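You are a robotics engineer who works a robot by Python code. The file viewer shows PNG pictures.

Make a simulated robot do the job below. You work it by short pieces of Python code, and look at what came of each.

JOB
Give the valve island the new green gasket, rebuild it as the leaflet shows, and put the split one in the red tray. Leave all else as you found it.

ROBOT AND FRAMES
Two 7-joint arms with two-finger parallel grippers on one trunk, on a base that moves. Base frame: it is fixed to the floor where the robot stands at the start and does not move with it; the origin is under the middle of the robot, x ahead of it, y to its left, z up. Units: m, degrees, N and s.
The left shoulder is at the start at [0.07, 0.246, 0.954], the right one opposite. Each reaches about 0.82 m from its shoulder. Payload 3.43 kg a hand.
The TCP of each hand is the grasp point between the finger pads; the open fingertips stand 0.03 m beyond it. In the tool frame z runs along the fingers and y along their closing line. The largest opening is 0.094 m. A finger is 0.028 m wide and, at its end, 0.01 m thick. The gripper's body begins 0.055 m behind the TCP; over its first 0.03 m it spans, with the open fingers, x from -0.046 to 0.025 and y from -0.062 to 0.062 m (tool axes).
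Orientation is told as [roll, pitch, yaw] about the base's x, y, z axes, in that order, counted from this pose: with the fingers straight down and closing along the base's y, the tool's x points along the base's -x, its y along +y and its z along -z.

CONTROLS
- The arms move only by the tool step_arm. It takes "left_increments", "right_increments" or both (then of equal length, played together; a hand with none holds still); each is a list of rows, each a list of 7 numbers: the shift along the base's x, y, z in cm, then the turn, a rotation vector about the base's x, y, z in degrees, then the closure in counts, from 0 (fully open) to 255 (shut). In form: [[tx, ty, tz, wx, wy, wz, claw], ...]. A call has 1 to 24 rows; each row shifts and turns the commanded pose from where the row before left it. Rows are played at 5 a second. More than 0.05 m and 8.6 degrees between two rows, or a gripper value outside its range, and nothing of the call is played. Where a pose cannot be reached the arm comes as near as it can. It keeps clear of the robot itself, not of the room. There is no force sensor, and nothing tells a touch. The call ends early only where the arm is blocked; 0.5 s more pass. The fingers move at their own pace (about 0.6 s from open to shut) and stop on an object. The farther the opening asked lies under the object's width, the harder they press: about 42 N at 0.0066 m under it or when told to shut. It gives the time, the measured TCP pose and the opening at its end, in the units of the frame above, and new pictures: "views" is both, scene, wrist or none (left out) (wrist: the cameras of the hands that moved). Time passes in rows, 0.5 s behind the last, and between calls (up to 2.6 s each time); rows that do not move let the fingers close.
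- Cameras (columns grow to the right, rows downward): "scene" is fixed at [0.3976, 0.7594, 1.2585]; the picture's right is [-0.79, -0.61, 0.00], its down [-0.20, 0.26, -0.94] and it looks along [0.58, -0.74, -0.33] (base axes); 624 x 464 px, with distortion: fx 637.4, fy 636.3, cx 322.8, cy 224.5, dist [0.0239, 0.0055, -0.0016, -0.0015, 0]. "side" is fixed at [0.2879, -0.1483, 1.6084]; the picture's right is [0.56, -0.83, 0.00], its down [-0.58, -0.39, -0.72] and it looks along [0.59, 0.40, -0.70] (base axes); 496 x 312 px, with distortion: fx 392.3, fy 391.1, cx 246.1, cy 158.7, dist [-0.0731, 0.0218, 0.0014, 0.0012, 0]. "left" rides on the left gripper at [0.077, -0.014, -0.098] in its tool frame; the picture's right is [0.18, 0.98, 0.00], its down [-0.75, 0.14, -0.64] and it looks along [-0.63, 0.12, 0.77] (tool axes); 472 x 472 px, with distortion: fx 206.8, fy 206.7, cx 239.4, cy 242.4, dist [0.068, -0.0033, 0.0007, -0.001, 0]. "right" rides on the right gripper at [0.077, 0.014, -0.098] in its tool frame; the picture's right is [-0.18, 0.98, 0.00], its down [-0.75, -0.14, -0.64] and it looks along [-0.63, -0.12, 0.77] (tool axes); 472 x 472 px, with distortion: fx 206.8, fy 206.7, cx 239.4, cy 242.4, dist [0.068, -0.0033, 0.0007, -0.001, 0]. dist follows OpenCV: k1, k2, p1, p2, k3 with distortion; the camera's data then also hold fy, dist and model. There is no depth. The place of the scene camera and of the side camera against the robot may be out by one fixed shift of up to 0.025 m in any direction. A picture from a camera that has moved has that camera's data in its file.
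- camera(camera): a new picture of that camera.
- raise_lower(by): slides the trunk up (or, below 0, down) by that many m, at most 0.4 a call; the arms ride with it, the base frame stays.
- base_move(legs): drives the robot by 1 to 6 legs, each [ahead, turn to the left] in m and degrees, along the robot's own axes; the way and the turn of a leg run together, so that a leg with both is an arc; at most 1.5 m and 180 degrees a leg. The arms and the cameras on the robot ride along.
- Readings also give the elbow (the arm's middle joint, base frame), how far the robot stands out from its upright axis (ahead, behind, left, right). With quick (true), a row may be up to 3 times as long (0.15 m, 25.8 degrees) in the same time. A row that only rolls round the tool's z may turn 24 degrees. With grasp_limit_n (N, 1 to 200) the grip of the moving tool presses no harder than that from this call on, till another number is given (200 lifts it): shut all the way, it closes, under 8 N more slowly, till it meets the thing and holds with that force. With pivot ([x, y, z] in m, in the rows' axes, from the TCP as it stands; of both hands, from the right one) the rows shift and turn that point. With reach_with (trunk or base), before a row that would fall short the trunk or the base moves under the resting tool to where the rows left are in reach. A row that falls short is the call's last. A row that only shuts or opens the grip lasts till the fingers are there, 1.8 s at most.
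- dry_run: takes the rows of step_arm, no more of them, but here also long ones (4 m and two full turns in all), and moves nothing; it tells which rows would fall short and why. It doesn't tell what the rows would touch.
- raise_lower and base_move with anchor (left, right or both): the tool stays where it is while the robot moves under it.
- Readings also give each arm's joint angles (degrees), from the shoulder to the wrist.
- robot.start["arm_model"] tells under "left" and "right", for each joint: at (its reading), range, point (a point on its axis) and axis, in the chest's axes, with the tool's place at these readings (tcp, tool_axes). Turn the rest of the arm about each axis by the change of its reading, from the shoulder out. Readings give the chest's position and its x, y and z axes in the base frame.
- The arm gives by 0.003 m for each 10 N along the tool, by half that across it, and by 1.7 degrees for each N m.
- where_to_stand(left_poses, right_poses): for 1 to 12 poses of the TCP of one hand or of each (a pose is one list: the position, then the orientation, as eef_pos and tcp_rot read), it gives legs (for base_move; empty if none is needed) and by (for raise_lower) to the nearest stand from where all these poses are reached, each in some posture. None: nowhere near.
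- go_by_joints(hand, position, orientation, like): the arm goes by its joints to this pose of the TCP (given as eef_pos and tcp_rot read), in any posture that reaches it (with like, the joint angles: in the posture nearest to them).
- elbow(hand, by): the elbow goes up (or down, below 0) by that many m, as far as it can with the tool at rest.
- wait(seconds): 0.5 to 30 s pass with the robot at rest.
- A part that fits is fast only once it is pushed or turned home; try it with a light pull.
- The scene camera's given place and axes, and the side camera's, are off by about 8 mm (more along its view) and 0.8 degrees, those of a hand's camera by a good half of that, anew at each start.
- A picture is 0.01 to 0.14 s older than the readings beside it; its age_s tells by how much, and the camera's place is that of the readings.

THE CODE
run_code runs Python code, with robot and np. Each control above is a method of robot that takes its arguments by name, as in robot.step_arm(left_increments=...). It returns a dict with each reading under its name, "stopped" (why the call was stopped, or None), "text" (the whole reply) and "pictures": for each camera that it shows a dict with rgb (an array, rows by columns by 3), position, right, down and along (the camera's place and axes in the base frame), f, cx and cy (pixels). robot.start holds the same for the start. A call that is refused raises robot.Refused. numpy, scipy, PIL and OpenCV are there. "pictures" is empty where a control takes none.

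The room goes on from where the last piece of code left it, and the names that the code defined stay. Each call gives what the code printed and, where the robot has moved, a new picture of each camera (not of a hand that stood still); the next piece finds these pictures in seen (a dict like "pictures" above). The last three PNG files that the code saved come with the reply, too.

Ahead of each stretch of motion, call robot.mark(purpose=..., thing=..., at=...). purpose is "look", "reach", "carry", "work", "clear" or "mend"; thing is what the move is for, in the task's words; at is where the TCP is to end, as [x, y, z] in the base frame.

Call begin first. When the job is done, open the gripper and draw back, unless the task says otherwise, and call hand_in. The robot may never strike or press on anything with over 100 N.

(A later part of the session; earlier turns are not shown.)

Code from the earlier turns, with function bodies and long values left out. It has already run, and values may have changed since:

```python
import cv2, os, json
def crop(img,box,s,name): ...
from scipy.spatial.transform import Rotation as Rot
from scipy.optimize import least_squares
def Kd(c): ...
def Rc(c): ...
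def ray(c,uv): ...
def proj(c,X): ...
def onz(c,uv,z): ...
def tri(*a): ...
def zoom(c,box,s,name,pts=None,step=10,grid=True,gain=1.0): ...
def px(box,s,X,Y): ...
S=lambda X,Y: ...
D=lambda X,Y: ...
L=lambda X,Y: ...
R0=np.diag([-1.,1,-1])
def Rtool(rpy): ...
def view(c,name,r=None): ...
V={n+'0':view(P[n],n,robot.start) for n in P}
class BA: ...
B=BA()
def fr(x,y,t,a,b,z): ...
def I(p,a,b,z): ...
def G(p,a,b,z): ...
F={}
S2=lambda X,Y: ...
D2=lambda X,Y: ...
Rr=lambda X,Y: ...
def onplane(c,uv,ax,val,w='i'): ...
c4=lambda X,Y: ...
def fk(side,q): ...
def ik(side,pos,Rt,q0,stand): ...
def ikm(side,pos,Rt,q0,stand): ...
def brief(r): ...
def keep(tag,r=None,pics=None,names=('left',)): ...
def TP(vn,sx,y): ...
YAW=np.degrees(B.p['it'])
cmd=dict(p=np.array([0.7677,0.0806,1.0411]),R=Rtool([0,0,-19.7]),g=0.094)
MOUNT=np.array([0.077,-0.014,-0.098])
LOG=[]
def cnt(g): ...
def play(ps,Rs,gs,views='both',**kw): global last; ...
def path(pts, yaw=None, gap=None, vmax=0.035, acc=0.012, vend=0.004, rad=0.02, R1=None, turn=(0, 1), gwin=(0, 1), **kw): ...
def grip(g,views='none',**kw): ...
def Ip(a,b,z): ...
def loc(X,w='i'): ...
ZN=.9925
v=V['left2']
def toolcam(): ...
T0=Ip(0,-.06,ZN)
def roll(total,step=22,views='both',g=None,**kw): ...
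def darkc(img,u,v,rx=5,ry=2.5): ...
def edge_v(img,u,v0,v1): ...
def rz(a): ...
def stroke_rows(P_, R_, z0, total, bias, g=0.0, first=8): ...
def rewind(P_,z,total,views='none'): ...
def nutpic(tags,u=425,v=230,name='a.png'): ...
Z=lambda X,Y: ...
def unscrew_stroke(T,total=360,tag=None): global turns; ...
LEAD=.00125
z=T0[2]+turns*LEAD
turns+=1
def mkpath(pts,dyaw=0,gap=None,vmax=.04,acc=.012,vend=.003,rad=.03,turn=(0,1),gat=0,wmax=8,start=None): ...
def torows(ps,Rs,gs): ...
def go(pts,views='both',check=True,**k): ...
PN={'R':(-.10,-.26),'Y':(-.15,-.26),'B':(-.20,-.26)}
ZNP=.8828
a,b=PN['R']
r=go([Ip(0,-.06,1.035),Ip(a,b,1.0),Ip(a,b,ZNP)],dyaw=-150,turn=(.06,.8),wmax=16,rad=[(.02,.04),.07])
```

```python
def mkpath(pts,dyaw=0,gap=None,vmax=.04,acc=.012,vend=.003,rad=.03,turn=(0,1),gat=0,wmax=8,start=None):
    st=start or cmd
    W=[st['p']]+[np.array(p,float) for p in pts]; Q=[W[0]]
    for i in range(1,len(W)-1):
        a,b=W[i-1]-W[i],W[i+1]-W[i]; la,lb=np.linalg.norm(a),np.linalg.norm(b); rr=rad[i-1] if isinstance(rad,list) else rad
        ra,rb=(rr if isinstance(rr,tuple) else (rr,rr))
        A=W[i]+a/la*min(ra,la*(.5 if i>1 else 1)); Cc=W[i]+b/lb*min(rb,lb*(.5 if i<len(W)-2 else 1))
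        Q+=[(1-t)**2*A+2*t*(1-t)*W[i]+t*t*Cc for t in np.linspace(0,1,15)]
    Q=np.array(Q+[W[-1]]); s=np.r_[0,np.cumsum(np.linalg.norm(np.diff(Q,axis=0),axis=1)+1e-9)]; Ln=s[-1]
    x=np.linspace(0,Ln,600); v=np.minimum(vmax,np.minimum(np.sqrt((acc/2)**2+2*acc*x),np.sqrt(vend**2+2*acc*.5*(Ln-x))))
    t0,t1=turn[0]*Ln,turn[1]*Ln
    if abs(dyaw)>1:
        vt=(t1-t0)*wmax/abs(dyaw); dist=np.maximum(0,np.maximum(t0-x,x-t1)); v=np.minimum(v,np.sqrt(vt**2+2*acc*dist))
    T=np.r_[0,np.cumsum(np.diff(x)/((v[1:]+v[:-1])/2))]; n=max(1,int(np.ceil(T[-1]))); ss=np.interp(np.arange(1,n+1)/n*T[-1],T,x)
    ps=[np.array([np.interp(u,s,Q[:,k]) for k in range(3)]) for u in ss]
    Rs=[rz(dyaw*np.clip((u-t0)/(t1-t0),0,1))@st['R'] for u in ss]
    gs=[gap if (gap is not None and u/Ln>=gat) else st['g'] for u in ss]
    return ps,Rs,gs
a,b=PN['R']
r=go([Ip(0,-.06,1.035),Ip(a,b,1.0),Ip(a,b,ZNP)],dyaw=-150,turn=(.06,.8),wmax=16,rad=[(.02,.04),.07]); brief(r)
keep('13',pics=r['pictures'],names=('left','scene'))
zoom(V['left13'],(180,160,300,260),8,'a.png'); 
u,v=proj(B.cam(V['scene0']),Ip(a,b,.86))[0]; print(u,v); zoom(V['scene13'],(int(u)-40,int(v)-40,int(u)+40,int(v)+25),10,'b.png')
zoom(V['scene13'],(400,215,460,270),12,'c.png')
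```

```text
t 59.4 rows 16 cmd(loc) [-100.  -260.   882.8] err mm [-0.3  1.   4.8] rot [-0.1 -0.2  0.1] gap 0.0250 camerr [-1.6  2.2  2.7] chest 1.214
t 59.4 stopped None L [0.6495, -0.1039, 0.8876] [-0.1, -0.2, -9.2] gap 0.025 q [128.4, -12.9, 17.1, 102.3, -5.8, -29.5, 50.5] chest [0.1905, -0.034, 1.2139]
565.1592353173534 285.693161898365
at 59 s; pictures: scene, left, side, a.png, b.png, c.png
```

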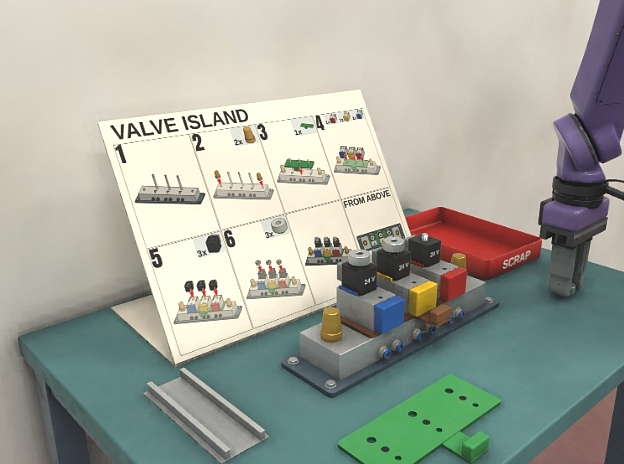

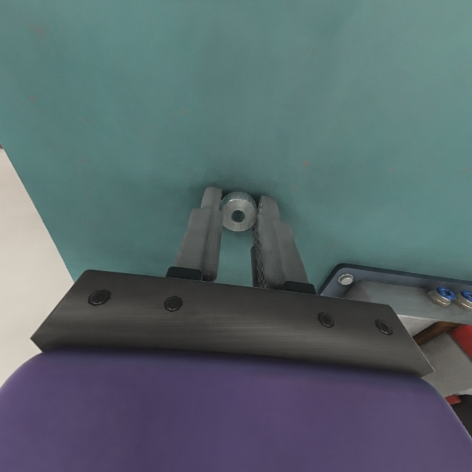

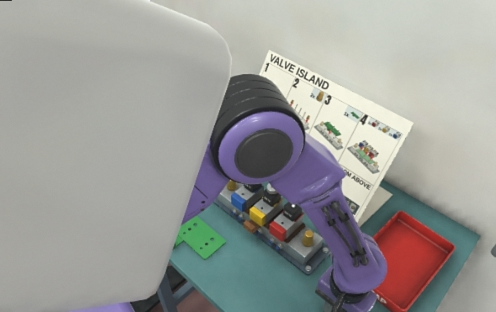

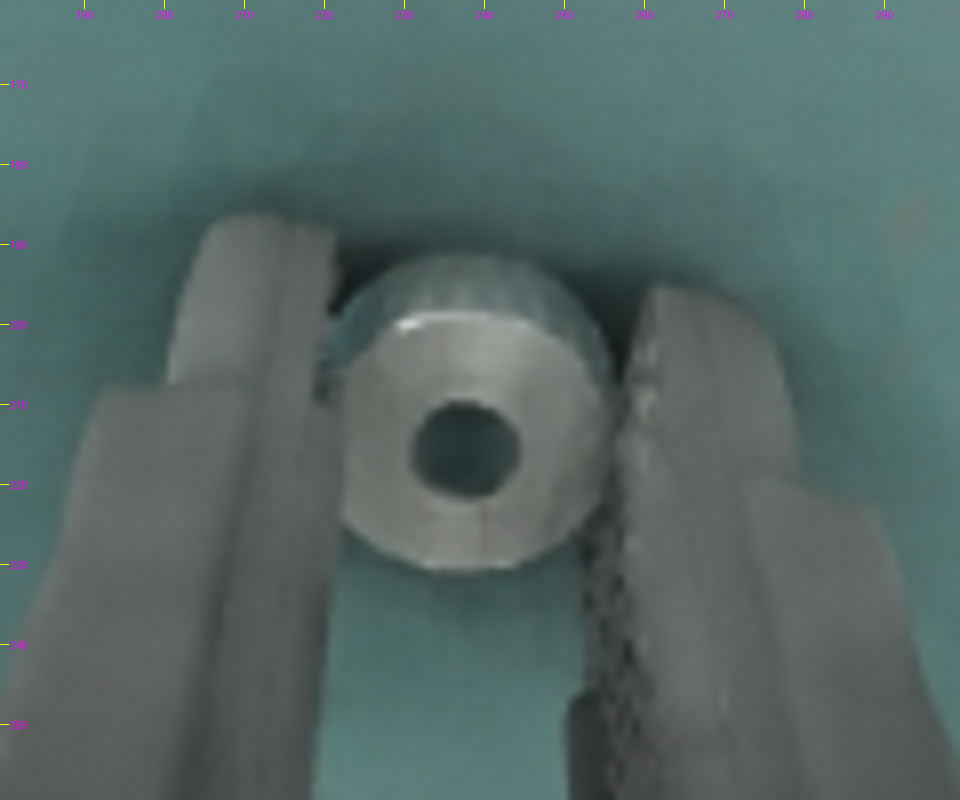

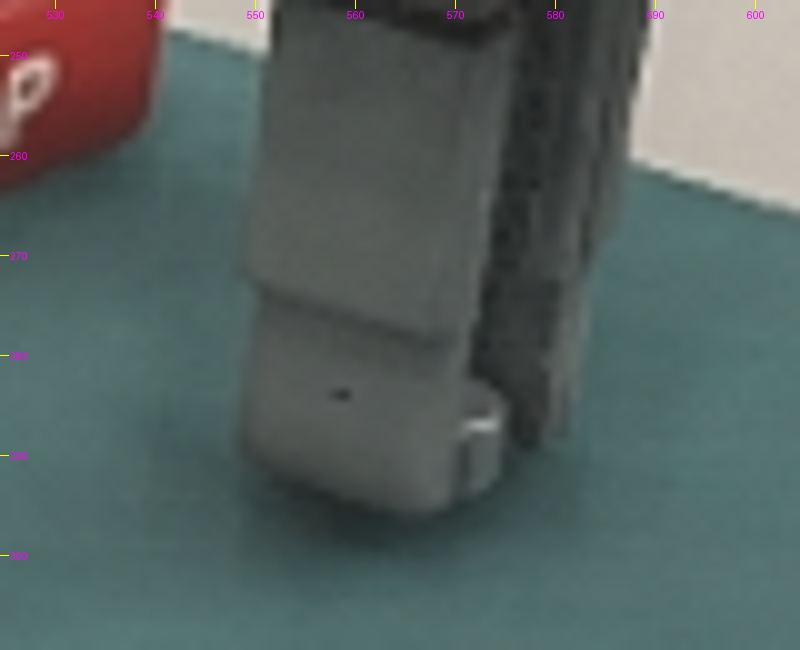

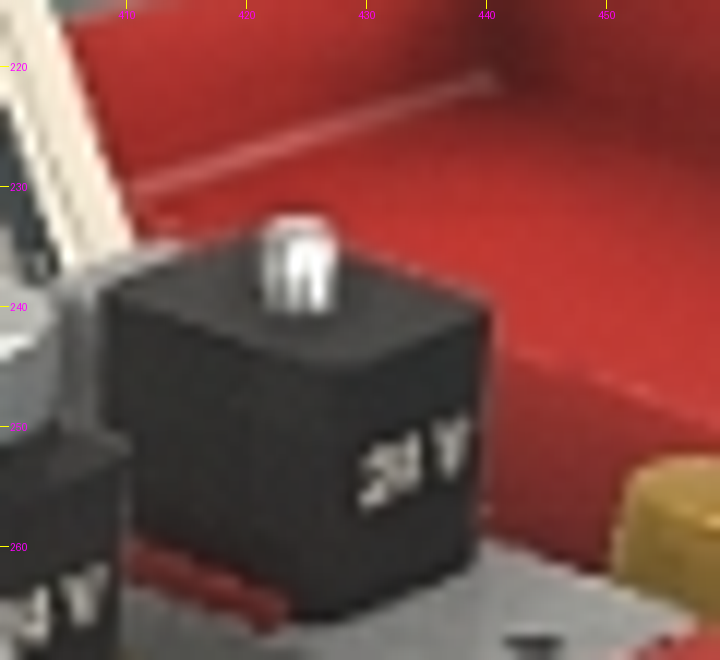

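```python
ZT=.850; ZNP=.8858
YW=[YAW]   # running yaw of the hand
def curyaw():
    return Rot.from_matrix(cmd['R']@R0.T).as_euler('xyz',degrees=True)[2]
a,b=PN['R']
robot.mark(purpose='clear',thing='nut of the red valve',at=Ip(a,b,ZNP).tolist())
r=play([Ip(a,b,ZNP)]*2,[cmd['R']]*2,[0,.038],views='none')
T0=Ip(0,0,ZN)
robot.mark(purpose='reach',thing='nut of the yellow valve',at=T0.tolist())
r=go([Ip(a,b,1.03),Ip(0,0,1.045),T0],dyaw=-222-YAW,turn=(.06,.9),wmax=18,rad=[.09,(.05,.028)]); brief(r)
keep('14',pics=r['pictures'],names=('left','scene')); nutpic(['14'],393,242)
TC=toolcam(); print('expected px',proj(TC,[0,0,ZN-.971]))
```

```text
t 60.0 rows 2 cmd(loc) [-100.  -260.   885.8] err mm [0.1 0.8 1.3] rot [-0.  -0.1 -0. ] gap 0.0380 chest 1.212
t 63.9 rows 17 cmd(loc) [  0.    0.  992.5] err mm [-1.8  1.   1.4] rot [-0.1  0.1  0.2] gap 0.0380 camerr [ 0.3  2.8 -1. ] chest 1.215
t 63.9 stopped None L [0.7886, 0.1366, 0.9939] [0.1, 0.0, 138.2] gap 0.038 q [123.2, 61.4, 43.5, 98.9, -52.1, -85.0, -148.5] chest [0.1919, -0.0318, 1.2149]
expected px [[238.201  216.2531]]
at 64 s; pictures: scene, left, side, a.png
```

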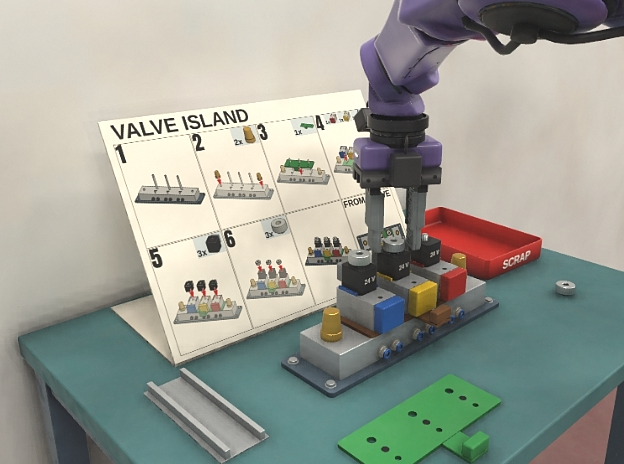

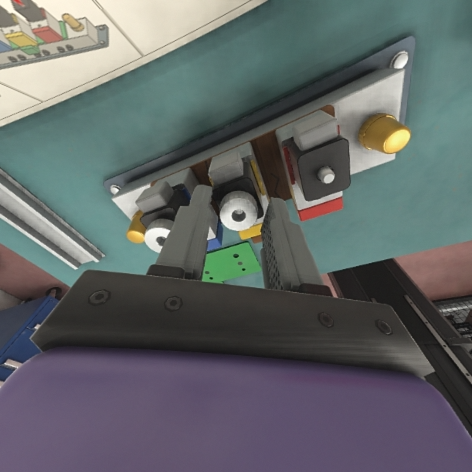

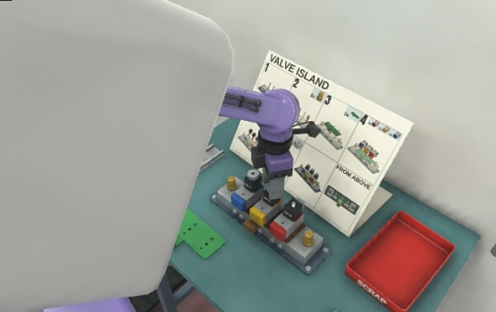

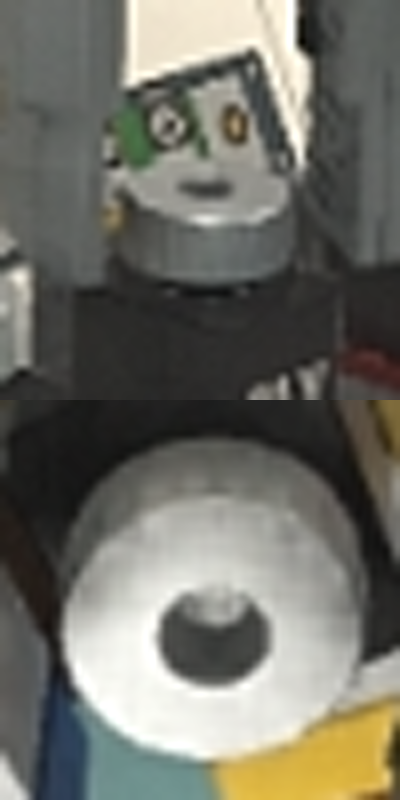

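```python
def unscrew(T,total=382,n=4,tag='x'):
    t=robot.dry_run(left_increments=torows(*stroke_rows(T,cmd['R'],T[2],total,.0025)))['text']
    if 'every row is in reach' not in t: print(t); raise RuntimeError('reach')
    for i in range(n):
        z=T[2]+i*total/360*LEAD
        if i: rewind(T,z,-total)
        r=grip(0.0); assert .023<r['left_finger_gap']<.027
        r=play(*stroke_rows(T,cmd['R'],z,total,.004 if i==n-1 else .002),views='both' if i>=n-2 else 'none')
        if i>=n-2: keep(tag+str(i),pics=r['pictures'],names=('left','scene'))
    brief(r); return r
robot.mark(purpose='work',thing='nut of the yellow valve',at=(T0+[0,0,.008]).tolist())
r=unscrew(T0,tag='15_'); nutpic(['14','15_2','15_3'],393,242)
```

```text
t 64.6 rows 1 cmd(loc) [  0.    0.  992.5] err mm [-1.9  0.9  1.1] rot [-0.1  0.1  0.2] gap 0.0249 chest 1.215
t 68.6 rows 17 cmd(loc) [  0.    0.  994.5] err mm [-2.   1.3 -0.2] rot [-0.1  0.   0.1] gap 0.0249 chest 1.213
t 73.6 rows 20 cmd(loc) [  0.    0.  993.8] err mm [-0.9  0.6  0.4] rot [0.1 0.1 0.4] gap 0.0338 chest 1.214
t 74.8 rows 1 cmd(loc) [  0.    0.  993.8] err mm [-1.2  0.6 -0. ] rot [0.1 0.  0.4] gap 0.0248 chest 1.214
t 79.1 rows 17 cmd(loc) [  0.    0.  995.8] err mm [-0.5 -0.1 -1.1] rot [0.  0.  0.4] gap 0.0245 chest 1.214
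t 83.7 rows 20 cmd(loc) [  0.    0.  995.2] err mm [ 0.  -0.5 -0.1] rot [0.1 0.2 0.3] gap 0.0337 chest 1.213
t 85.3 rows 1 cmd(loc) [  0.    0.  995.2] err mm [-0.7  0.9 -0.3] rot [0.1 0.2 0.3] gap 0.0246 chest 1.213
t 89.3 rows 17 cmd(loc) [  0.    0.  997.2] err mm [ 0.4  0.3 -0.6] rot [-0.4  0.1  0. ] gap 0.0246 camerr [-0.3  2.6 -0.8] chest 1.214
t 94.1 rows 20 cmd(loc) [  0.    0.  996.5] err mm [-1.4  1.4  2. ] rot [0.1 0.1 0.2] gap 0.0342 chest 1.213
t 95.8 rows 1 cmd(loc) [  0.    0.  996.5] err mm [-1.2  1.6  1.7] rot [-0.1  0.1  0.2] gap 0.0251 chest 1.213
t 99.9 rows 17 cmd(loc) [   0.     0.  1000.5] err mm [0.4 1.  0.8] rot [0.  0.  0.1] gap 0.0251 camerr [-0.3  1.7 -0.4] chest 1.214
t 99.9 stopped None L [0.7908, 0.1366, 1.0013] [0.0, 0.0, 160.1] gap 0.0251 q [138.2, -3.3, -20.8, 98.9, 36.9, -51.7, 162.5] chest [0.1918, -0.0328, 1.2142]
at 100 s; pictures: scene, left, side, a.png
```

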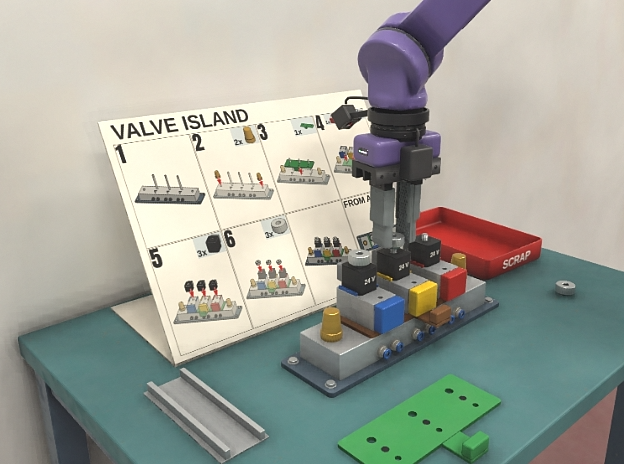

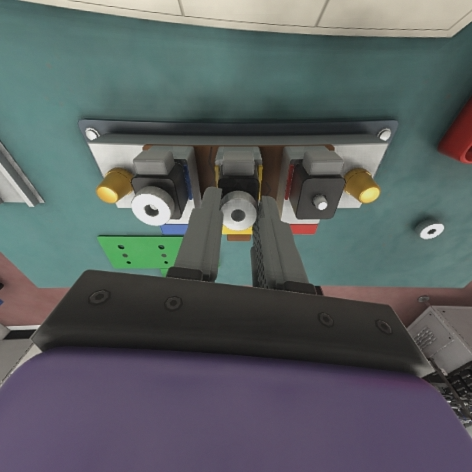

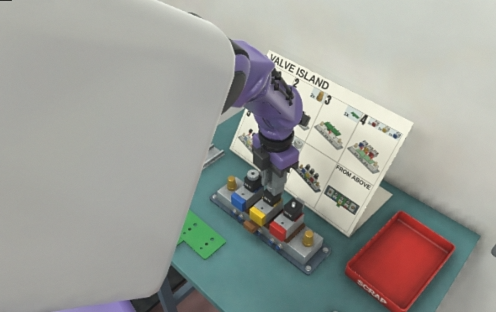

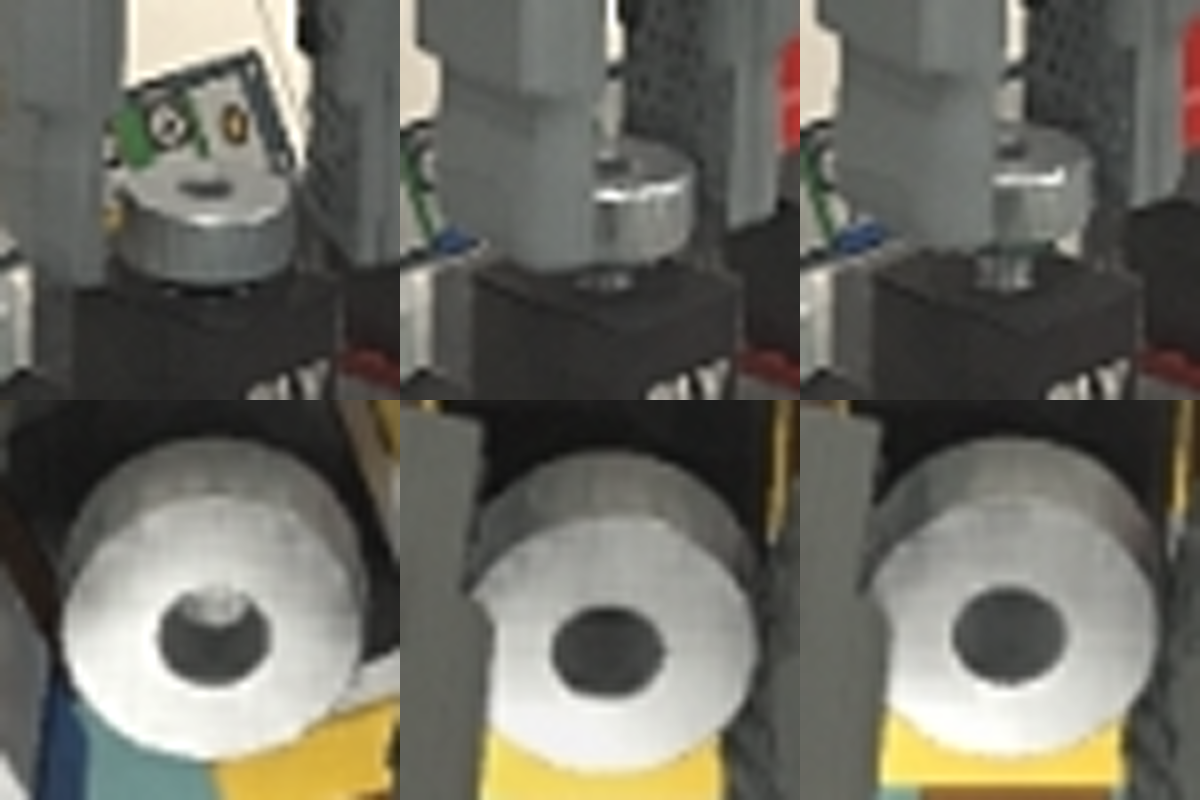

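```python
def zlag(r):
    c=r['pictures']['left']; return (r['left_eef_pos'][2]-cmd['p'][2]+(c['position']-cmd['R']@MOUNT-cmd['p'])[2]+.001)/2
a,b=PN['Y']
robot.mark(purpose='carry',thing='nut of the yellow valve',at=Ip(a,b,ZNP).tolist())
r=play([cmd['p']+[0,0,.006]],[cmd['R']],[0],views='wrist'); print(zlag(r)); assert zlag(r)>-.003
r=go([Ip(0,0,1.04),Ip(a,b,1.01),Ip(a,b,ZNP)],dyaw=YAW-160,turn=(.04,.8),wmax=16,rad=[(.02,.04),.07])
keep('16',pics=r['pictures'],names=('left','scene'))
robot.mark(purpose='clear',thing='nut of the yellow valve',at=Ip(a,b,ZNP).tolist())
r=grip(.038)
T0=Ip(0,.06,ZN)
robot.mark(purpose='reach',thing='nut of the blue valve',at=T0.tolist())
r=go([Ip(a,b,1.03),Ip(0,.06,1.045),T0],dyaw=-220-YAW,turn=(.06,.9),wmax=18,rad=[.09,(.05,.028)]); brief(r)
keep('17',pics=r['pictures'],names=('left','scene')); nutpic(['17'],359,255)
```

```text
t 100.7 rows 1 cmd(loc) [   0.     0.  1006.5] err mm [-2.   1.7  0.4] rot [0.  0.  0.1] gap 0.0251 camerr [-1.3  3.2 -1.8] chest 1.214
-0.0001791666666665641
t 104.6 rows 17 cmd(loc) [-150.  -260.   885.8] err mm [-1.   0.1  1.4] rot [-0.1  0.1  0.2] gap 0.0251 camerr [0.6 0.4 0. ] chest 1.213
t 105.2 rows 1 cmd(loc) [-150.  -260.   885.8] err mm [-0.7 -0.   1. ] rot [-0.1  0.1  0.2] gap 0.0379 chest 1.213
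t 109.4 rows 18 cmd(loc) [ -0.   60.  992.5] err mm [-3.4  0.5  1.5] rot [ 0.  -0.1  0. ] gap 0.0379 camerr [-2.1  2.1 -0.5] chest 1.214
t 109.4 stopped None L [0.7967, 0.1953, 0.994] [-0.1, 0.1, 140.0] gap 0.0379 q [124.2, 69.5, 43.8, 97.2, -53.9, -89.4, -152.4] chest [0.1921, -0.0316, 1.2144]
at 109 s; pictures: scene, left, side, a.png
```

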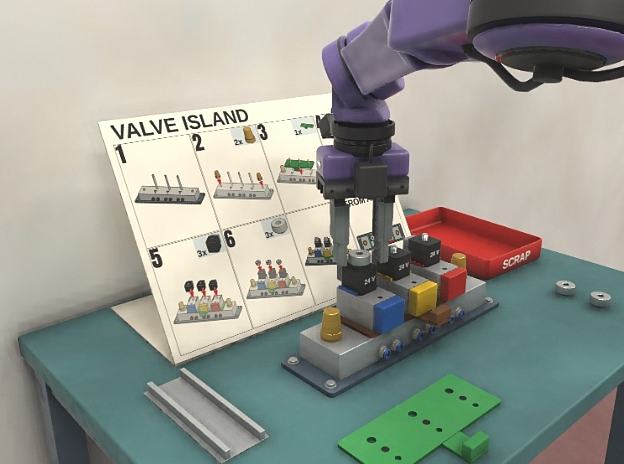

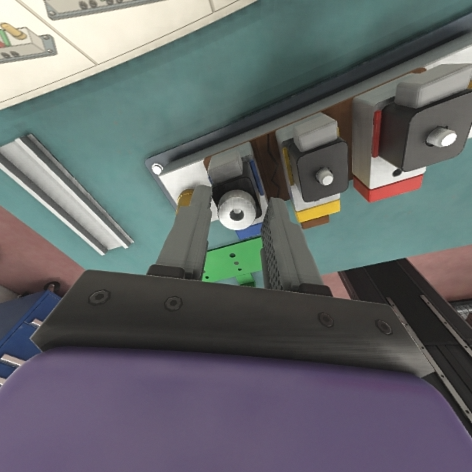

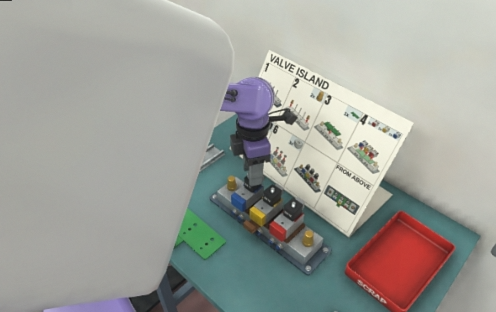

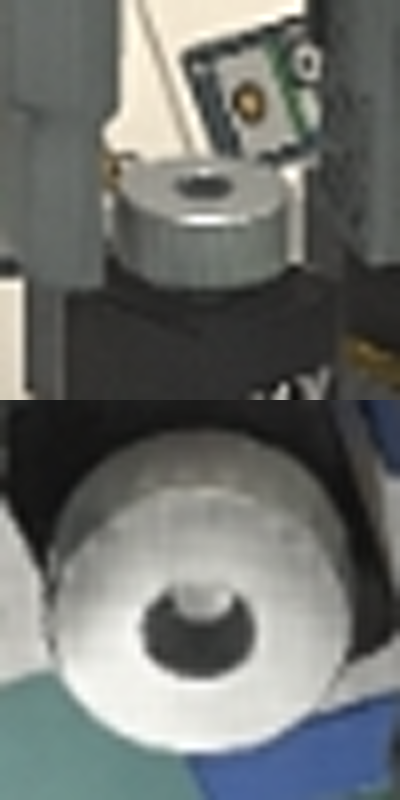

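```python
robot.mark(purpose='work',thing='nut of the blue valve',at=(T0+[0,0,.008]).tolist())
r=unscrew(T0,total=383,tag='18_')
a,b=PN['B']
robot.mark(purpose='carry',thing='nut of the blue valve',at=Ip(a,b,ZNP).tolist())
r=play([cmd['p']+[0,0,.006]],[cmd['R']],[0]); print(zlag(r)); keep('19',pics=r['pictures'],names=('left','scene'))
nutpic(['17','18_3','19'],359,255)
```

```text
t 110.2 rows 1 cmd(loc) [ -0.   60.  992.5] err mm [-2.2  1.4  1.1] rot [ 0.  -0.1  0.1] gap 0.0249 chest 1.214
t 114.2 rows 17 cmd(loc) [ -0.   60.  994.5] err mm [-1.2  1.6  0. ] rot [-0.3  0.2  0.2] gap 0.0249 chest 1.213
t 118.8 rows 20 cmd(loc) [ -0.   60.  993.8] err mm [-1.   0.3  0.4] rot [-0.1 -0.1  0.2] gap 0.0340 chest 1.213
t 120.0 rows 1 cmd(loc) [ -0.   60.  993.8] err mm [-1.2 -0.   0.7] rot [-0.1  0.1  0.2] gap 0.0249 chest 1.213
t 124.1 rows 17 cmd(loc) [ -0.   60.  995.8] err mm [-0.6  1.2  0.7] rot [0.  0.1 0.1] gap 0.0245 chest 1.214
t 128.8 rows 20 cmd(loc) [ -0.   60.  995.2] err mm [-0.7  2.8  0.9] rot [ 0.1  0.  -0. ] gap 0.0335 chest 1.213
t 129.5 rows 1 cmd(loc) [ -0.   60.  995.2] err mm [-1.3  2.3  2.3] rot [0.1 0.1 0.2] gap 0.0242 chest 1.213
t 133.5 rows 17 cmd(loc) [ -0.   60.  997.2] err mm [-1.9 -0.2  1.5] rot [-0.  -0.1  0.1] gap 0.0241 camerr [-1.6  3.3 -1.3] chest 1.212
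t 138.2 rows 20 cmd(loc) [ -0.   60.  996.5] err mm [0.2 1.1 0.8] rot [ 0.2  0.1 -0.1] gap 0.0342 chest 1.216
t 139.3 rows 1 cmd(loc) [ -0.   60.  996.5] err mm [0.5 1.6 0.6] rot [0.1 0.2 0.3] gap 0.0249 chest 1.216
t 143.5 rows 17 cmd(loc) [  -0.    60.  1000.5] err mm [-1.7  1.1 -0.5] rot [-0.2  0.2  0.2] gap 0.0248 camerr [-0.3  3.  -2.9] chest 1.214
t 143.5 stopped None L [0.7984, 0.1959, 1.0] [0.2, -0.1, 163.2] gap 0.0248 q [137.9, 4.0, -25.0, 96.5, 33.6, -52.4, 160.9] chest [0.1918, -0.0315, 1.2139]
t 144.1 rows 1 cmd(loc) [  -0.    60.  1006.5] err mm [-0.7  0.9  0.5] rot [-0.2  0.1  0.1] gap 0.0248 camerr [ 0.7  3.4 -1.1] chest 1.214
0.0002104166666664904
at 144 s; pictures: scene, left, side, a.png
```

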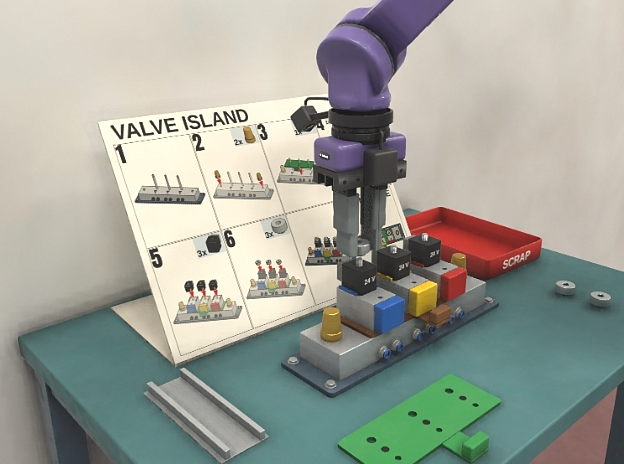

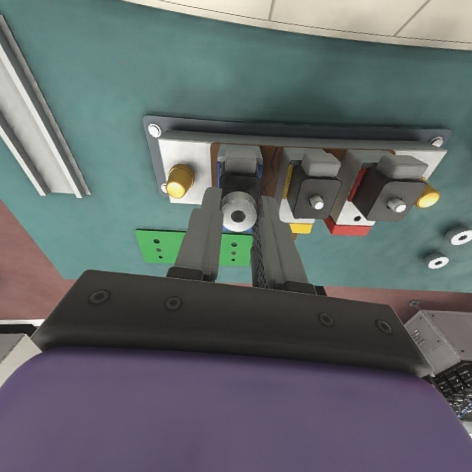

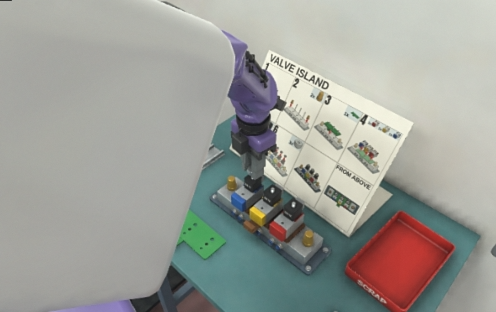

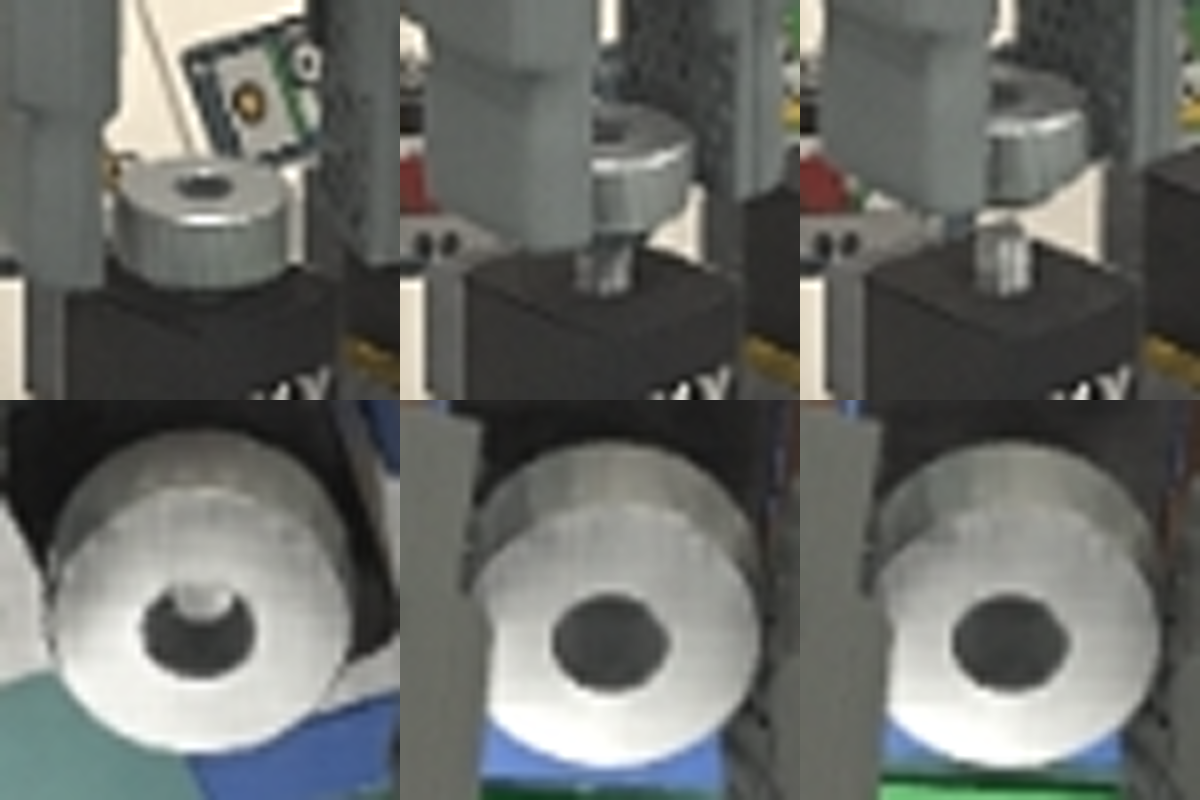

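```python
a,b=PN['B']
r=go([Ip(0,.06,1.04),Ip(a,b,1.01),Ip(a,b,ZNP)],dyaw=YAW-163,turn=(.04,.8),wmax=16,rad=[(.02,.04),.07])
keep('20',pics=r['pictures'],names=('left','scene'))
robot.mark(purpose='clear',thing='nut of the blue valve',at=Ip(a,b,ZNP).tolist())
r=grip(.042)
ZC=.967; T0=Ip(0,-.06,ZC)
robot.mark(purpose='reach',thing='coil of the red valve',at=T0.tolist())
r=go([Ip(a,b,1.0),Ip(0,-.06,1.04),T0],rad=[.08,(.05,.035)]); brief(r); print(curyaw(),YAW)
keep('21',pics=r['pictures'],names=('left','scene'))
zoom(V['left21'],(150,110,390,290),5,'a.png',pts=proj(TC,[[0,0,ZC-.9655],[.015,.015,ZC-.957],[.015,-.015,ZC-.957],[.034,0,ZC-.9263]]))
```

```text
t 148.2 rows 18 cmd(loc) [-200.  -260.   885.8] err mm [-0.8  0.8  2.5] rot [-0.2 -0.3  0.2] gap 0.0248 camerr [-2.1  1.2  1.3] chest 1.214
t 149.4 rows 1 cmd(loc) [-200.  -260.   885.8] err mm [-0.5  0.6  2.2] rot [-0.2 -0.3  0.2] gap 0.0418 chest 1.214
t 152.8 rows 15 cmd(loc) [  0. -60. 967.] err mm [1.  2.5 2.9] rot [-0.2 -0.3  0.2] gap 0.0418 camerr [0.2 1.8 1.5] chest 1.214
t 152.8 stopped None L [0.7817, 0.0789, 0.9699] [-0.2, -0.3, -9.1] gap 0.0418 q [135.5, 26.5, 11.3, 98.2, -25.9, -52.1, 44.0] chest [0.1915, -0.0318, 1.2141]
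-9.277536891599915 -9.277536891599814
at 153 s; pictures: scene, left, side, a.png
```

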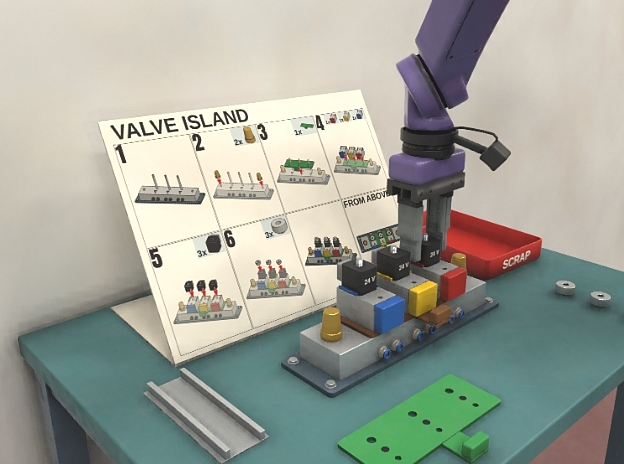

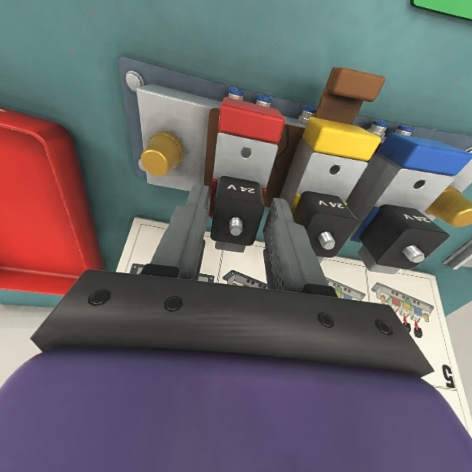

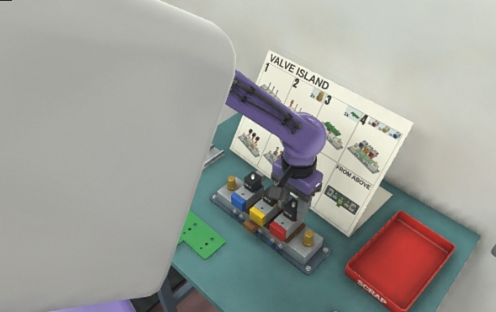

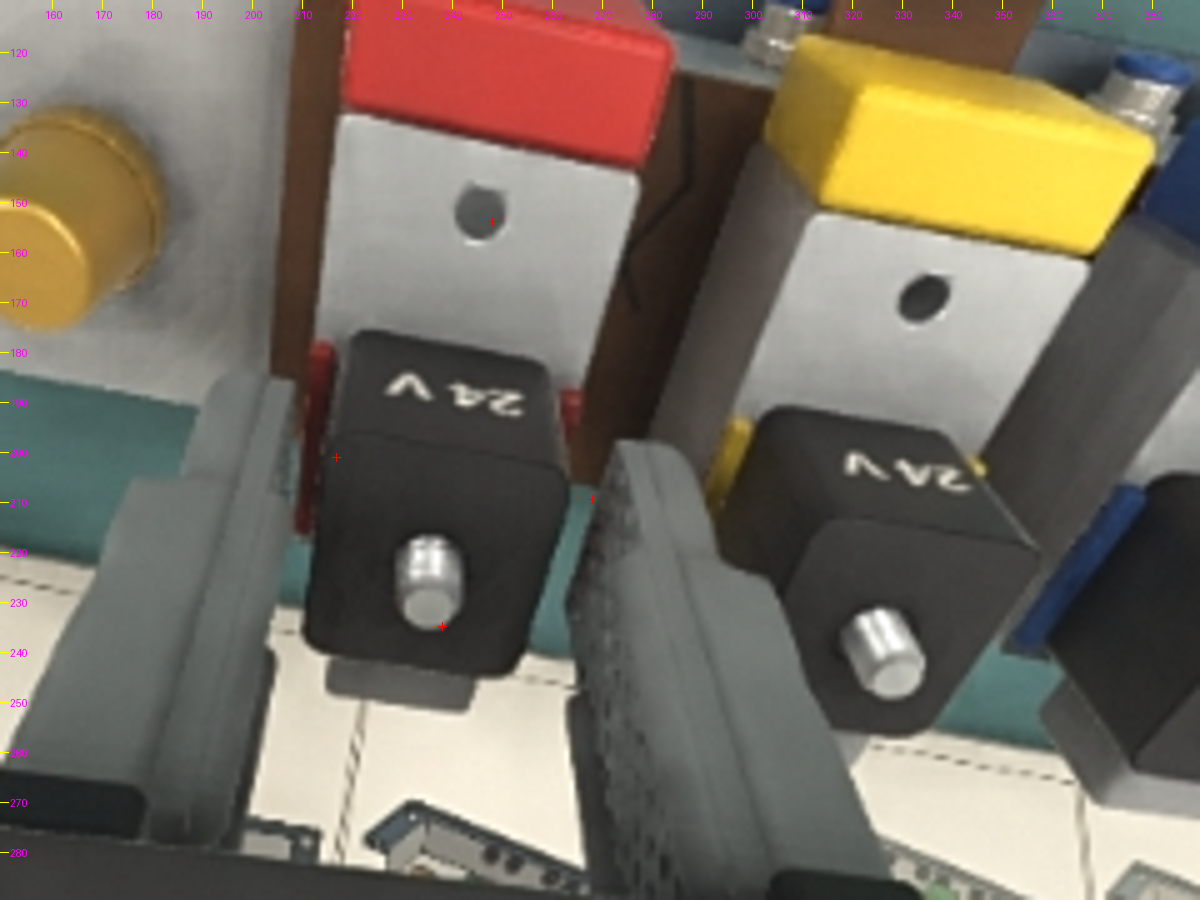

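```python
r2=robot.camera(camera='left'); print(r2['text'])
a=V['left21']['rgb']; 
for nm,c in(('ret',V['left21']),('seen',seen['left']),('new',r2['pictures']['left'])):
    print(nm,c['position'],c['age_s'],darkc(c['rgb'],245.6,152,7,7),darkc(c['rgb'],333.7,168.7,7,7))
for c_,r_ in LOG:
    if 'left' in r_['pictures']:
        c=r_['pictures']['left']; print(r_['t'],((np.array(r_['left_eef_pos'])-c_['p'])*1000).round(1),((c['position']-c_['R']@MOUNT-c_['p'])*1000).round(1),r_['robot x, y, heading'])
```

```text
taken
ret [0.7027 0.0768 1.0665] 0.118 [245.5837 152.448 ] [334.2712 169.0184]
seen [0.7027 0.0768 1.0665] 0.118 [245.5938 152.4557] [334.2722 169.0119]
new [0.7027 0.0768 1.0665] 0.118 [245.5792 152.4565] [334.2654 169.0122]
8.1 [-0.2 -0.7 -0.2] [-0.3 -1.2 -1.1] [0.1926, -0.0323, -19.6]
10.7 [-0.1 -0.1 -1.7] [ 1.1  1.3 -4.1] [0.1925, -0.0323, -19.6]
11.4 [ 0.1 -0.1 -5.7] [ 0.8  1.3 -7.9] [0.1925, -0.0322, -19.6]
13.2 [-0.2 -0.   0.5] [-0.3 -0.1 -2.9] [0.1925, -0.0323, -19.6]
15.5 [ 0.4  0.5 -1.4] [ 0.2  2.  -3. ] [0.1925, -0.0323, -19.6]
19.6 [-0.5  0.2 -0.4] [ 0.2  1.8 -0.7] [0.1925, -0.0323, -19.6]
23.0 [-0.7  0.2 -3.2] [-1.   0.6 -3. ] [0.1925, -0.0322, -19.6]
24.8 [-1.1  0.8  0.3] [ 1.2  1.6 -2.3] [0.1925, -0.0323, -19.6]
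26.2 [-0.8  0.9  0.7] [-0.1  1.1 -1.5] [0.1925, -0.0323, -19.6]
35.5 [-1.   0.7 -1.1] [ 0.7  2.  -1.1] [0.1925, -0.0323, -19.6]
45.2 [-0.3  0.9 -0.5] [ 0.8  2.1 -3.2] [0.1925, -0.0323, -19.6]
53.5 [ 0.1  1.1 -1.6] [-0.3  1.1 -3. ] [0.1925, -0.0323, -19.6]
55.7 [ 0.1 -0.1  0.5] [-0.5  1.9 -1. ] [0.1925, -0.0323, -19.6]
59.4 [-0.3  1.   4.8] [-1.6  2.2  2.7] [0.1925, -0.0323, -19.6]
63.9 [-1.8  1.   1.4] [ 0.3  2.8 -1. ] [0.1925, -0.0323, -19.6]
89.3 [ 0.4  0.3 -0.6] [-0.3  2.6 -0.8] [0.1925, -0.0323, -19.6]
99.9 [0.4 1.  0.8] [-0.3  1.7 -0.4] [0.1925, -0.0323, -19.6]
100.7 [-2.   1.7  0.4] [-1.3  3.2 -1.8] [0.1925, -0.0323, -19.6]
104.6 [-1.   0.1  1.4] [0.6 0.4 0. ] [0.1925, -0.0323, -19.6]
109.4 [-3.4  0.5  1.5] [-2.1  2.1 -0.5] [0.1925, -0.0323, -19.6]
133.5 [-1.9 -0.2  1.5] [-1.6  3.3 -1.3] [0.1925, -0.0323, -19.6]
143.5 [-1.7  1.1 -0.5] [-0.3  3.  -2.9] [0.1925, -0.0323, -19.6]
144.1 [-0.7  0.9  0.5] [ 0.7  3.4 -1.1] [0.1925, -0.0323, -19.6]
148.2 [-0.8  0.8  2.5] [-2.1  1.2  1.3] [0.1925, -0.0323, -19.6]
152.8 [1.  2.5 2.9] [0.2 1.8 1.5] [0.1925, -0.0323, -19.6]
at 153 s; pictures: none, as the robot has not moved
```

```python
TC=toolcam()
def cam_at(p,R,rgb=None):
    c=dict(TC); c['position']=p+R@TC['position']; M=Rc(TC)@R.T; c['right'],c['down'],c['along']=M
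    if rgb is not None: c['rgb']=rgb
    return c
def rays(c,UV):
    K,d=Kd(c); q=cv2.undistortPoints(np.array(UV,float).reshape(-1,1,2),K,d)[:,0]
    return np.c_[q,np.ones(len(q))]@Rc(c)
def onzs(c,UV,z):
    v=rays(c,UV); o=np.array(c['position']); return o+v*((z-o[2])/v[:,2])[:,None]
def match(ref,cur,X,h=9,s=7):
    uv=proj(cur,X)[0]
    if not(h+s+1<uv[0]<471-h-s-1 and h+s+1<uv[1]<471-h-s-1): return None
    g=np.arange(-h,h+1); UV=np.stack(np.meshgrid(uv[0]+g,uv[1]+g),-1).reshape(-1,2)
    m=proj(ref,onzs(cur,UV,X[2])).reshape(2*h+1,2*h+1,2).astype(np.float32)
    if m.min()<0 or m.max()>ref['rgb'].shape[1]-1: return None
    T=cv2.remap(ref['rgb'].astype(np.float32),m[...,0],m[...,1],cv2.INTER_CUBIC)
    Wn=cv2.getRectSubPix(cur['rgb'],(2*(h+s)+1,)*2,(float(uv[0]),float(uv[1])),patchType=cv2.CV_32F)
    M=cv2.matchTemplate(Wn,T,cv2.TM_CCOEFF_NORMED); j,i=np.unravel_index(M.argmax(),M.shape)
    if i in(0,2*s) or j in(0,2*s): return None
    sub=lambda a,b,c:(a-c)/(2*(a-2*b+c))
    return uv+[i-s+sub(*M[j,i-1:i+2]),j-s+sub(*M[j-1:j+2,i])],M[j,i]
FEAT={}   # name -> (point, [reference cameras], half size)
c1=B.cam(V['left1'])
for k in('mR','mL','cFR','cFL','cBR','sFR','sFL','hR','hY','hB'): FEAT[k]=[F[k](B.p),[c1],12 if k[0]=='m' else 8]
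Z=lambda X,Y:px((140,60),5,X,Y)
for k,q in dict(f1=(435,217),f2=(538,217),f5=(1000,212),f6=(1107,209)).items(): FEAT[k]=[onz(c1,Z(*q),.877),[c1],7]
def locate(v,p0=None,R_=None,skip=(),thr=.8,show=True):
    p0=cmd['p'] if p0 is None else p0; R_=cmd['R'] if R_ is None else R_
    x=np.zeros(6)
    for it in range(2):
        cur=cam_at(p0+x[:3],Rot.from_rotvec(x[3:]).as_matrix()@R_,v['rgb']); ob=[]
        for k,(X,refs,h) in FEAT.items():
            if k in skip: continue
            ref=min(refs,key=lambda c:np.linalg.norm(c['position']-cur['position']))
            m=match(ref,cur,X,h,7 if it==0 else 3)
            if m is not None and m[1]>thr: ob.append((k,X,m[0]))
        if not ob: print('no features'); return p0,R_
        XX=np.array([o[1] for o in ob]); UU=np.array([o[2] for o in ob])
        def f(x): return np.r_[((proj(cam_at(p0+x[:3],Rot.from_rotvec(x[3:]).as_matrix()@R_),XX)-UU)/.4).ravel(),x[:3]/.002,x[3:]/np.radians(.2)]
        r=least_squares(f,x,loss='soft_l1',x_scale=.001); x=r.x
    p=p0+x[:3]; R=Rot.from_rotvec(x[3:]).as_matrix()@R_
    if show:
        e=r.fun[:-6].reshape(-1,2)*.4; sd=np.sqrt(np.diag(np.linalg.inv(r.jac.T@r.jac)))
        print('  tool at',(loc(p)*1000).round(1),'off',((loc(p)-loc(p0))*1000).round(1),'sd',(sd[:3]*1000).round(1),'rot',np.degrees(x[3:]).round(2),' '.join('%s:%.1f'%(o[0],np.linalg.norm(q)) for o,q in zip(ob,e)))
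    return p,R
for k in('left1','left2','left3','left4'): locate(V[k],V[k]['tp'],V[k]['tR'])
p_,R_=locate(V['left21'])
cc=cam_at(p_,R_); Z=lambda X,Y:px((150,110),5,X,Y)
for z in(.964,.9655): print('stud tops',z,[loc(onz(cc,Z(*q),z))*1000 for q in((429,604),(897,673))])
```

```text
tool at [ -14.3  -57.7 1042.4] off [-0.8  0.2  1.3] sd [0.4 0.3 0.3] rot [ 0.01 -0.01  0.07] mR:0.0 mL:0.1 cFR:0.1 cFL:0.0 cBR:0.0 sFR:0.0 sFL:0.0 hR:0.1 hY:0.1 hB:0.0 f1:0.0 f2:0.0 f5:0.0 f6:0.0
  tool at [ -0.3 -61.  994.2] off [-0.2 -0.2  1.9] sd [0.3 0.3 0.3] rot [ 0.14  0.15 -0.  ] mR:0.3 mL:0.4 cFR:0.2 cBR:0.1 sFR:0.6 hR:0.3 hY:0.2 hB:0.4 f1:0.4 f2:0.8 f5:1.2 f6:0.9
  tool at [ -0.3 -59.6 994.5] off [-0.2  0.5 -0.3] sd [0.3 0.3 0.3] rot [0.23 0.02 0.05] mR:0.1 mL:0.7 cFR:0.3 cBR:0.1 sFR:0.5 hR:0.2 hY:0.4 hB:0.9 f1:0.3 f2:0.6 f5:0.9 f6:0.6
  tool at [ -0.1 -59.4 994.4] off [-0.2  0.6 -0.4] sd [0.3 0.3 0.3] rot [ 0.09  0.16 -0.1 ] mR:0.2 mL:0.4 cFR:0.3 cBR:0.1 sFR:0.5 hR:0.2 hY:0.2 hB:0.5 f1:0.3 f2:0.8 f5:1.2 f6:0.9
  tool at [  0.  -58.3 970.4] off [0.  1.7 3.4] sd [0.2 0.3 0.4] rot [0.19 0.04 0.14] mR:0.1 cFR:0.5 cBR:0.1 sFR:0.6 hR:0.1 hY:0.6 hB:1.6 f1:0.5 f2:0.8 f5:1.1 f6:0.9
stud tops 0.964 [array([  0.7939, -60.1494, 964.    ]), array([  0.6638,   0.3673, 964.    ])]
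stud tops 0.9655 [array([ -0.3006, -60.3238, 965.5   ]), array([ -0.4288,  -0.7022, 965.5   ])]
at 153 s; pictures: none, as the robot has not moved
```

```python
BIAS=np.array([-.0002,.001,.0018]); cmd['p']=cmd['p']+BIAS     # from here the commanded frame is the model's frame
GR={}
def nudge_grip(target,p_meas,g=0.0,usez=False,**kw):
    d=np.array(target)-p_meas
    if not usez: d[2]=0
    if np.linalg.norm(d)>.0006:
        return play([cmd['p']+d]*2,[cmd['R']]*2,[cmd['g'],g],**kw)
    return play([cmd['p']],[cmd['R']],[g],**kw)
def snap(tag,r,**k):
    keep(tag,pics=r['pictures'],names=[n for n in('left','scene','side') if n in r['pictures']]); return locate(V['left'+tag],**k)
r=nudge_grip(Ip(0,-.06,0),p_)
GR['coilR']=('22',)+snap('22',r)
robot.mark(purpose='carry',thing='coil of the red valve',at=Ip(-.195,-.19,.894).tolist())
r=play([cmd['p']+[0,0,.003],cmd['p']+[0,0,.007]],[cmd['R']]*2,[0,0]); snap('23',r)
zoom(V['left23'],(150,110,390,290),5,'a.png')
```

```text
t 153.7 rows 2 cmd(loc) [ -0.4 -60.8 968.8] err mm [-0.8  0.8 -1.4] rot [-0.2 -0.3  0.2] gap 0.0294 camerr [-0.1  1.3 -2. ] chest 1.214
  tool at [ -0.6 -60.5 969.6] off [-0.2  0.3  0.8] sd [0.2 0.3 0.4] rot [0.26 0.01 0.16] mR:0.1 cFR:0.4 cBR:0.2 sFR:0.5 hR:0.1 hY:0.6 hB:1.3 f1:0.2 f2:1.0 f5:1.1 f6:0.9
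t 154.5 rows 2 cmd(loc) [ -0.4 -60.8 975.8] err mm [-1.   1.5 -2.5] rot [-0.2 -0.3  0.2] gap 0.0294 camerr [-1.1  0.5 -2.4] chest 1.214
  tool at [ -1.3 -60.5 974.8] off [-1.   0.2 -1. ] sd [0.3 0.3 0.4] rot [ 0.27 -0.02  0.15] mR:0.1 cFR:0.4 cBR:0.1 sFR:0.5 hR:0.1 hY:0.6 hB:1.4 f1:0.4 f2:0.8 f5:1.0 f6:0.7
at 155 s; pictures: scene, left, side, a.png
```

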